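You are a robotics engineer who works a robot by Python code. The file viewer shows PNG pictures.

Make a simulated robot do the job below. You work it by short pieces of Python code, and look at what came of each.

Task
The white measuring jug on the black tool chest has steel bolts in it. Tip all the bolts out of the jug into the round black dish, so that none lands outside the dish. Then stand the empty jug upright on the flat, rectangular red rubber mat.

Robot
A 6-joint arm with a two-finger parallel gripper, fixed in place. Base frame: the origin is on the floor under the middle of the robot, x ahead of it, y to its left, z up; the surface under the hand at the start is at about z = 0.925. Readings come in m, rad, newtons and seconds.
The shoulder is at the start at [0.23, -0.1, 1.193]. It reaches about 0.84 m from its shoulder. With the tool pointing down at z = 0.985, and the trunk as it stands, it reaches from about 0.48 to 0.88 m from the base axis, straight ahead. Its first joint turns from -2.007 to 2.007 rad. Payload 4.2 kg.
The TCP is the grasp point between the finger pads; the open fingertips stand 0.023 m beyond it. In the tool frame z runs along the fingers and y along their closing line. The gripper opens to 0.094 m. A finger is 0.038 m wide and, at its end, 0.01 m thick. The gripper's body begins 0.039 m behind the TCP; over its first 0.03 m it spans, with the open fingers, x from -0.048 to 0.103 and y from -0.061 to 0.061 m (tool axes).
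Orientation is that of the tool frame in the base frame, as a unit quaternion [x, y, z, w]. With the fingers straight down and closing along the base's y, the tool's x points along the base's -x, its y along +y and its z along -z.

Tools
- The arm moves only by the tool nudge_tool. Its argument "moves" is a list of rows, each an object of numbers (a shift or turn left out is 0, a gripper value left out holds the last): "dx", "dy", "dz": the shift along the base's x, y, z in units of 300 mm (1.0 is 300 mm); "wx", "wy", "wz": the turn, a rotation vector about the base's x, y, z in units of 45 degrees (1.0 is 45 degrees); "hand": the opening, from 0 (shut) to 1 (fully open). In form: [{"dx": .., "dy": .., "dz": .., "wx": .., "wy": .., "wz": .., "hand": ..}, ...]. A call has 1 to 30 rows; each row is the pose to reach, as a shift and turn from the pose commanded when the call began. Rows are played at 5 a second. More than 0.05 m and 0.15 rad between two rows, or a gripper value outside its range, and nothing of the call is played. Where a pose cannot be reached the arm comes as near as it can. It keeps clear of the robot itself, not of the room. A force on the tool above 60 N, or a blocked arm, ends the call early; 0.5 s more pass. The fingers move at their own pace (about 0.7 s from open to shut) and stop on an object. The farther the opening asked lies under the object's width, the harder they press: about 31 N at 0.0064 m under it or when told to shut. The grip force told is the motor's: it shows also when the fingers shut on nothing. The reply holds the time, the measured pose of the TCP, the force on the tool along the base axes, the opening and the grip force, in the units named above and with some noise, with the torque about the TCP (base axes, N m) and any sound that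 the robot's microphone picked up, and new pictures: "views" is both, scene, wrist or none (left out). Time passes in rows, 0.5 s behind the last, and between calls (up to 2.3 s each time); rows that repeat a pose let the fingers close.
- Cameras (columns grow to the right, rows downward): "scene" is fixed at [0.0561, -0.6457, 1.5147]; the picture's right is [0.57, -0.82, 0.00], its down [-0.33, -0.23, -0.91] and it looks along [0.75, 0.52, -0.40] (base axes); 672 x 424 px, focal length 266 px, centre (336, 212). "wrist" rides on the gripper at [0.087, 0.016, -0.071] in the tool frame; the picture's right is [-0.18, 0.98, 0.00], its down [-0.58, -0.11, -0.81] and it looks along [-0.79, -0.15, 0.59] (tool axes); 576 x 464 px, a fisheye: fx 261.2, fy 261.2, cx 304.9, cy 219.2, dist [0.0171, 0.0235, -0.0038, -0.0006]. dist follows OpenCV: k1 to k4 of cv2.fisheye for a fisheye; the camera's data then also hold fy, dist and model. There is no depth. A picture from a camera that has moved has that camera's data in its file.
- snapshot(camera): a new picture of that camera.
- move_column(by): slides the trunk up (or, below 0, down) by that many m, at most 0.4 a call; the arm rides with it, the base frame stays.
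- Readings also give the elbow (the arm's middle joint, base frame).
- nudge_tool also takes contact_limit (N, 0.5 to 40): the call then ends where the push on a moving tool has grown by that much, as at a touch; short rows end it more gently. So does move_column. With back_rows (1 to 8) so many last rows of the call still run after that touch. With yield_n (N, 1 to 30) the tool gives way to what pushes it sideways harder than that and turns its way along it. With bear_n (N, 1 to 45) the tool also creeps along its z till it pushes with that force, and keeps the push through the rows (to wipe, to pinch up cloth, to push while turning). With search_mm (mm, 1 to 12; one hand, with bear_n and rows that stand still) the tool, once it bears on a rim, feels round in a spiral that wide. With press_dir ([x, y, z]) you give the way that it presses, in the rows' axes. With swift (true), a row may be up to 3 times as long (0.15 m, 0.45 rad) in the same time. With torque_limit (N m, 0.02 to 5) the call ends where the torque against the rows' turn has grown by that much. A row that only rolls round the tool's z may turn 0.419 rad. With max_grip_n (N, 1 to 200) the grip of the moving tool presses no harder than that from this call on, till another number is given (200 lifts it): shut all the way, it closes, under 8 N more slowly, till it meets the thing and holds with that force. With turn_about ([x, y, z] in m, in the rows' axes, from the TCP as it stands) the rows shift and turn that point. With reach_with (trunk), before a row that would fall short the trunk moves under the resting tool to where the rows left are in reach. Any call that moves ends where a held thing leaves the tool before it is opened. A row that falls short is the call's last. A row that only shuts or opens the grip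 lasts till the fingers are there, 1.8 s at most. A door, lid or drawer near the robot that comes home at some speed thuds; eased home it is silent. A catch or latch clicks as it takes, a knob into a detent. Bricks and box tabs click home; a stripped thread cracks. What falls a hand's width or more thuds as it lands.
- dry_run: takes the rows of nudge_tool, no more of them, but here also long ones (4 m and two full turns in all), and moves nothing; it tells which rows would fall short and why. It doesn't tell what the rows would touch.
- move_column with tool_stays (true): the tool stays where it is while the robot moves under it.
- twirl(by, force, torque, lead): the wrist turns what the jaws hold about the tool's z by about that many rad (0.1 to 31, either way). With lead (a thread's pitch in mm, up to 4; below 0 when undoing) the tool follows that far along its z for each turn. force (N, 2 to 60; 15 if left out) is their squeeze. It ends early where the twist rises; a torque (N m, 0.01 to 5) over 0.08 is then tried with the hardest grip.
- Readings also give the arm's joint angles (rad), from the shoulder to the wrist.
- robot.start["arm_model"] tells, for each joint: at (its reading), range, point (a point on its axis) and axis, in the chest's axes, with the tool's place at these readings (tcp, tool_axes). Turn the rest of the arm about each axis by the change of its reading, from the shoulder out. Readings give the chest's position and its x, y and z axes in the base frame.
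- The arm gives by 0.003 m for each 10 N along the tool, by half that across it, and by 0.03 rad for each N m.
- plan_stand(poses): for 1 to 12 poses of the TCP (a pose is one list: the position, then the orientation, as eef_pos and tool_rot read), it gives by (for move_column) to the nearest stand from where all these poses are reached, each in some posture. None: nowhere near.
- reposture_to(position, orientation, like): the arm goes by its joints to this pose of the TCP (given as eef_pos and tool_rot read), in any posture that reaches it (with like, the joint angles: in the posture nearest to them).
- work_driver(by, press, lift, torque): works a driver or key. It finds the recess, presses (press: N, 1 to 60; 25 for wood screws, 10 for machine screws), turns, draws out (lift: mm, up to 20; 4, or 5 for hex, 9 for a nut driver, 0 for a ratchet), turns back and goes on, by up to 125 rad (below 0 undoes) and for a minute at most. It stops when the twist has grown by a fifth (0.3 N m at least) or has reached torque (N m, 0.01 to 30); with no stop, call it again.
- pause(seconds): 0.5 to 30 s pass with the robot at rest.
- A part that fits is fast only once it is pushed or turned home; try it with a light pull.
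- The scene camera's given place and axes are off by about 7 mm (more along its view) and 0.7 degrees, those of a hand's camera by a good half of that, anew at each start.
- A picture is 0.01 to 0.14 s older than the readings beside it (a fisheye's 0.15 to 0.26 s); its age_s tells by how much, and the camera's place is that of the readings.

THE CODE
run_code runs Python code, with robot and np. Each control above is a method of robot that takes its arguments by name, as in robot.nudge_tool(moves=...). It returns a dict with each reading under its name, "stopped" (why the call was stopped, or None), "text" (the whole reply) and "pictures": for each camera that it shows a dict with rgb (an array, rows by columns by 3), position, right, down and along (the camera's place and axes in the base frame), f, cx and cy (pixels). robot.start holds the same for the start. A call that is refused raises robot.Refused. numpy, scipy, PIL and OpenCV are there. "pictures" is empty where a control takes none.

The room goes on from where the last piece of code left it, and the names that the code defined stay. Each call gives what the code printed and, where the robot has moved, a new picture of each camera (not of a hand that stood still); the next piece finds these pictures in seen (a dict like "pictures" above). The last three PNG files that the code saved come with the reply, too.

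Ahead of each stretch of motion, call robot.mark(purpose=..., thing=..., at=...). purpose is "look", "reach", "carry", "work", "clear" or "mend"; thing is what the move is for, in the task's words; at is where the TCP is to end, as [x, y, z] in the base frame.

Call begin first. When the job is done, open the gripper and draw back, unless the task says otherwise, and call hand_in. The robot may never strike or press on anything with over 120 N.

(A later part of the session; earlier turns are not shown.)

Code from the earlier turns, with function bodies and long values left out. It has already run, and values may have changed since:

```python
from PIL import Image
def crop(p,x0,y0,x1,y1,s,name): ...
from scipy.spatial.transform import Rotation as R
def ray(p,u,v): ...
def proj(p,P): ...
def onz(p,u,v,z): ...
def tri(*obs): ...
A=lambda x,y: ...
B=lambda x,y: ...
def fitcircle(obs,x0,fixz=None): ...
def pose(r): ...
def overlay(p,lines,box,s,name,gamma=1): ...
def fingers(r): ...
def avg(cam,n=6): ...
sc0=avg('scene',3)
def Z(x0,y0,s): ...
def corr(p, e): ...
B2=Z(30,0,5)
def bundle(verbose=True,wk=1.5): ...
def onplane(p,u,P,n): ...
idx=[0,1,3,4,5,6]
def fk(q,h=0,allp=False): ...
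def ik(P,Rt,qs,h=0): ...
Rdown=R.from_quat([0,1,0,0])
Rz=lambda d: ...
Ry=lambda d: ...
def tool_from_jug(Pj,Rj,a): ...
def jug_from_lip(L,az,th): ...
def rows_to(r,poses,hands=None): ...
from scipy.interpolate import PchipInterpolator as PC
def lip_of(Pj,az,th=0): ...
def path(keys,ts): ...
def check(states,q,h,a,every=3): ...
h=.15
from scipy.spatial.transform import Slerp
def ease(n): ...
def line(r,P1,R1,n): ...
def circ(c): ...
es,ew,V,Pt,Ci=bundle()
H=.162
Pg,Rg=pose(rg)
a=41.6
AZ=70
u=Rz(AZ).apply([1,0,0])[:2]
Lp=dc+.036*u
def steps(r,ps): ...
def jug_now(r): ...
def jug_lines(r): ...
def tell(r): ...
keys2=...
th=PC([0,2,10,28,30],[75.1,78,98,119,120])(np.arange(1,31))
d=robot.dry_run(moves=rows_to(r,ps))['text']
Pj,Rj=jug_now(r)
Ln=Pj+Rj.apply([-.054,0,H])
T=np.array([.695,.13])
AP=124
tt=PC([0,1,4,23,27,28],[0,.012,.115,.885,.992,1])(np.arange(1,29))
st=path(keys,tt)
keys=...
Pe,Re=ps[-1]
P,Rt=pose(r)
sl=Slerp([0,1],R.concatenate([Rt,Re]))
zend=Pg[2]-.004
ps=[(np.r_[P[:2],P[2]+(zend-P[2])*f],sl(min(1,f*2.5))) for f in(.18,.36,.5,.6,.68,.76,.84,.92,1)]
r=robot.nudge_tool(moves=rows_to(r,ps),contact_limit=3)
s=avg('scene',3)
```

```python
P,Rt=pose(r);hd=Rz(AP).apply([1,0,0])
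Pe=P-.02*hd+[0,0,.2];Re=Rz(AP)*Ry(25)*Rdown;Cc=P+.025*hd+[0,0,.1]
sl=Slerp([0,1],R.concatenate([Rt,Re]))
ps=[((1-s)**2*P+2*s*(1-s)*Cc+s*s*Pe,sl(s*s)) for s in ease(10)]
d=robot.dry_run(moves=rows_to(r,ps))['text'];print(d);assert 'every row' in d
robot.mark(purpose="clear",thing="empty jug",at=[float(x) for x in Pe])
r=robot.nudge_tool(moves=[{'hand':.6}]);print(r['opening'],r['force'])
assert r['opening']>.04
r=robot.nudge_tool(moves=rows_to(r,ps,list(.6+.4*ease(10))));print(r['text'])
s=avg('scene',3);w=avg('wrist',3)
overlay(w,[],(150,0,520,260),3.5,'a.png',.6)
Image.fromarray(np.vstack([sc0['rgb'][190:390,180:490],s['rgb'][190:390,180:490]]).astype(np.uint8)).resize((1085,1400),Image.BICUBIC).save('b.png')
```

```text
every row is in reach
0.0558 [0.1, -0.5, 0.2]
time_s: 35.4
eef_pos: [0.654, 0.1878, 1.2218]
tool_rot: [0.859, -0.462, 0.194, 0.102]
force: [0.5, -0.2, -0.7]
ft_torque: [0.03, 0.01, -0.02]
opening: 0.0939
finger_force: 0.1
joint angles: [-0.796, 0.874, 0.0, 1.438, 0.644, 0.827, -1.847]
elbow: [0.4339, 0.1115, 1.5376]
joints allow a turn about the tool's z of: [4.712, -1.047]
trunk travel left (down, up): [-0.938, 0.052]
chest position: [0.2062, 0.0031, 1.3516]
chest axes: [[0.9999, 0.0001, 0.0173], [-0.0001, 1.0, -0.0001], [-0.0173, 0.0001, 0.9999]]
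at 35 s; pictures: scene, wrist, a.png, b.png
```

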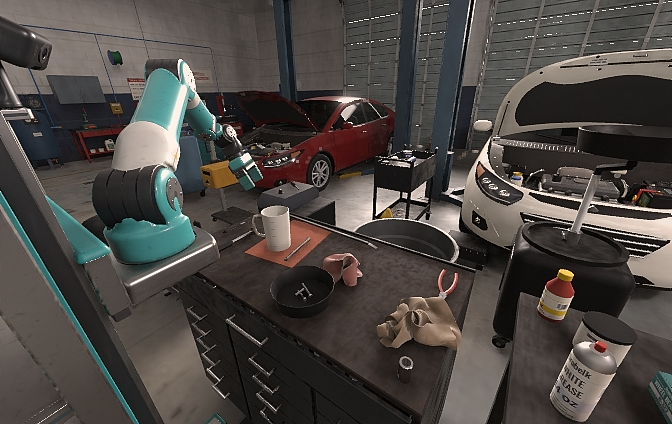

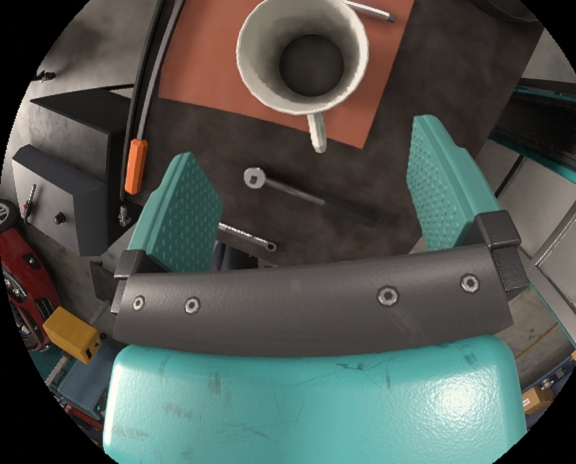

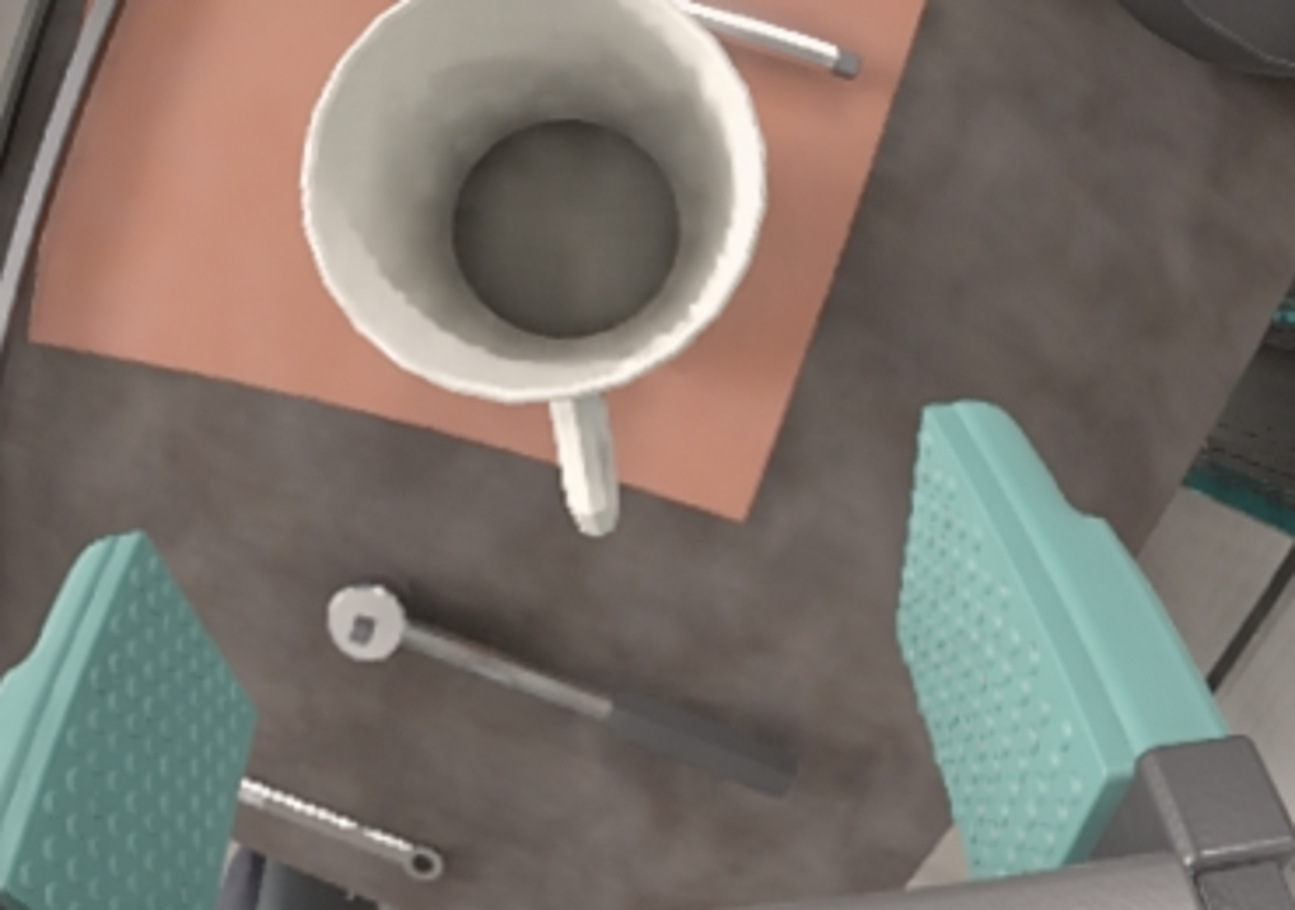

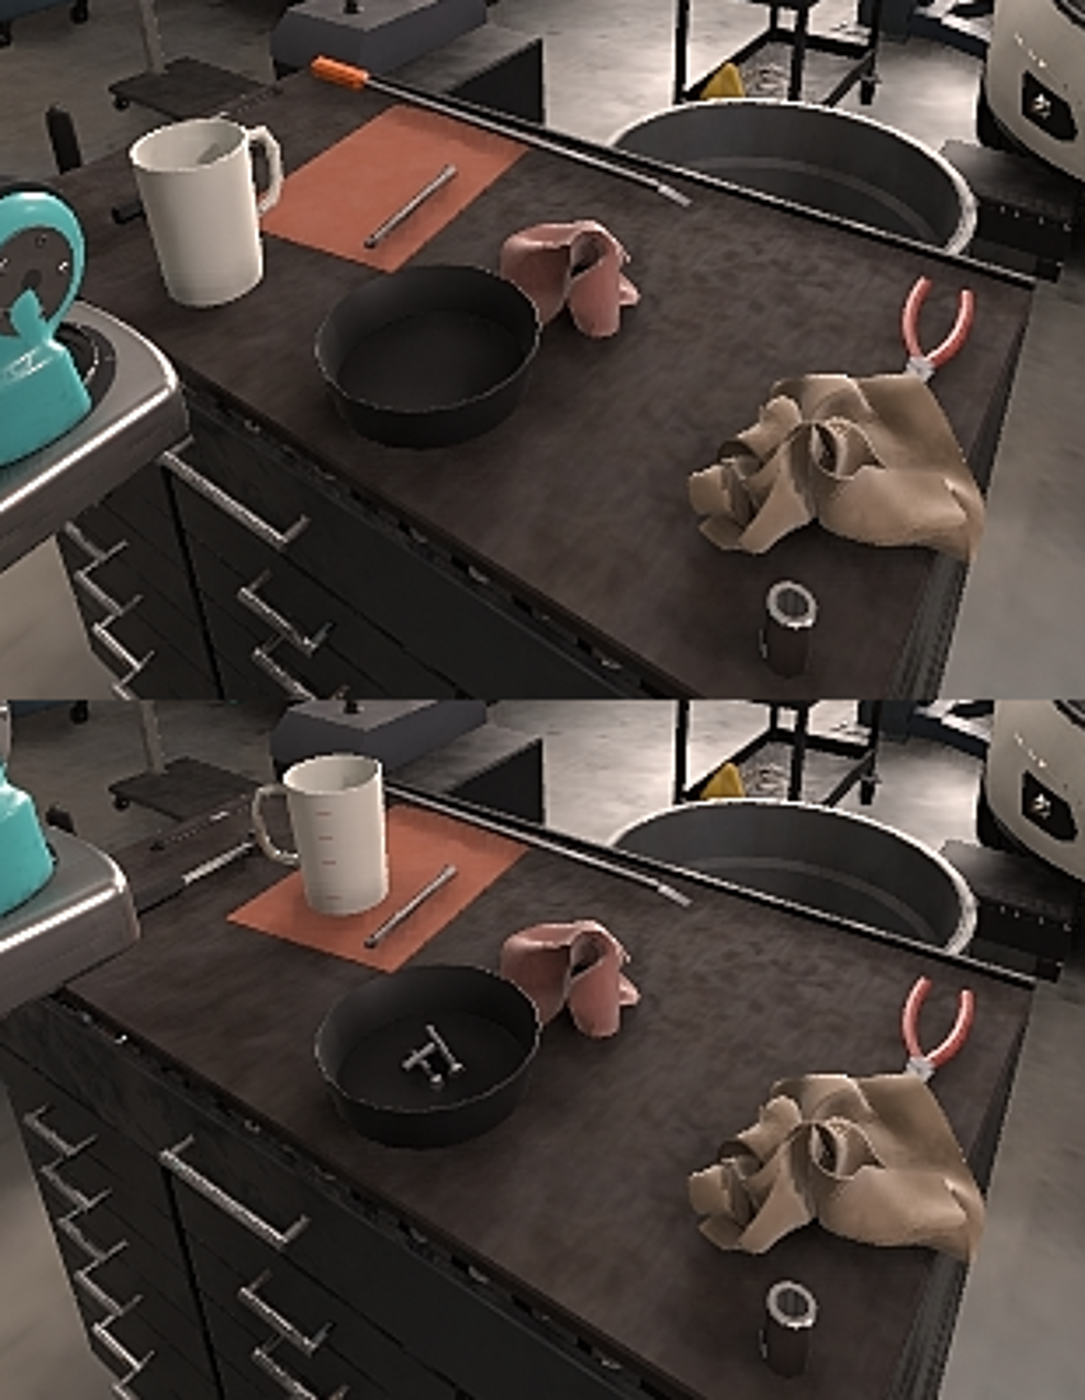

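Request:
hand_in()

```text
Handed in.
```

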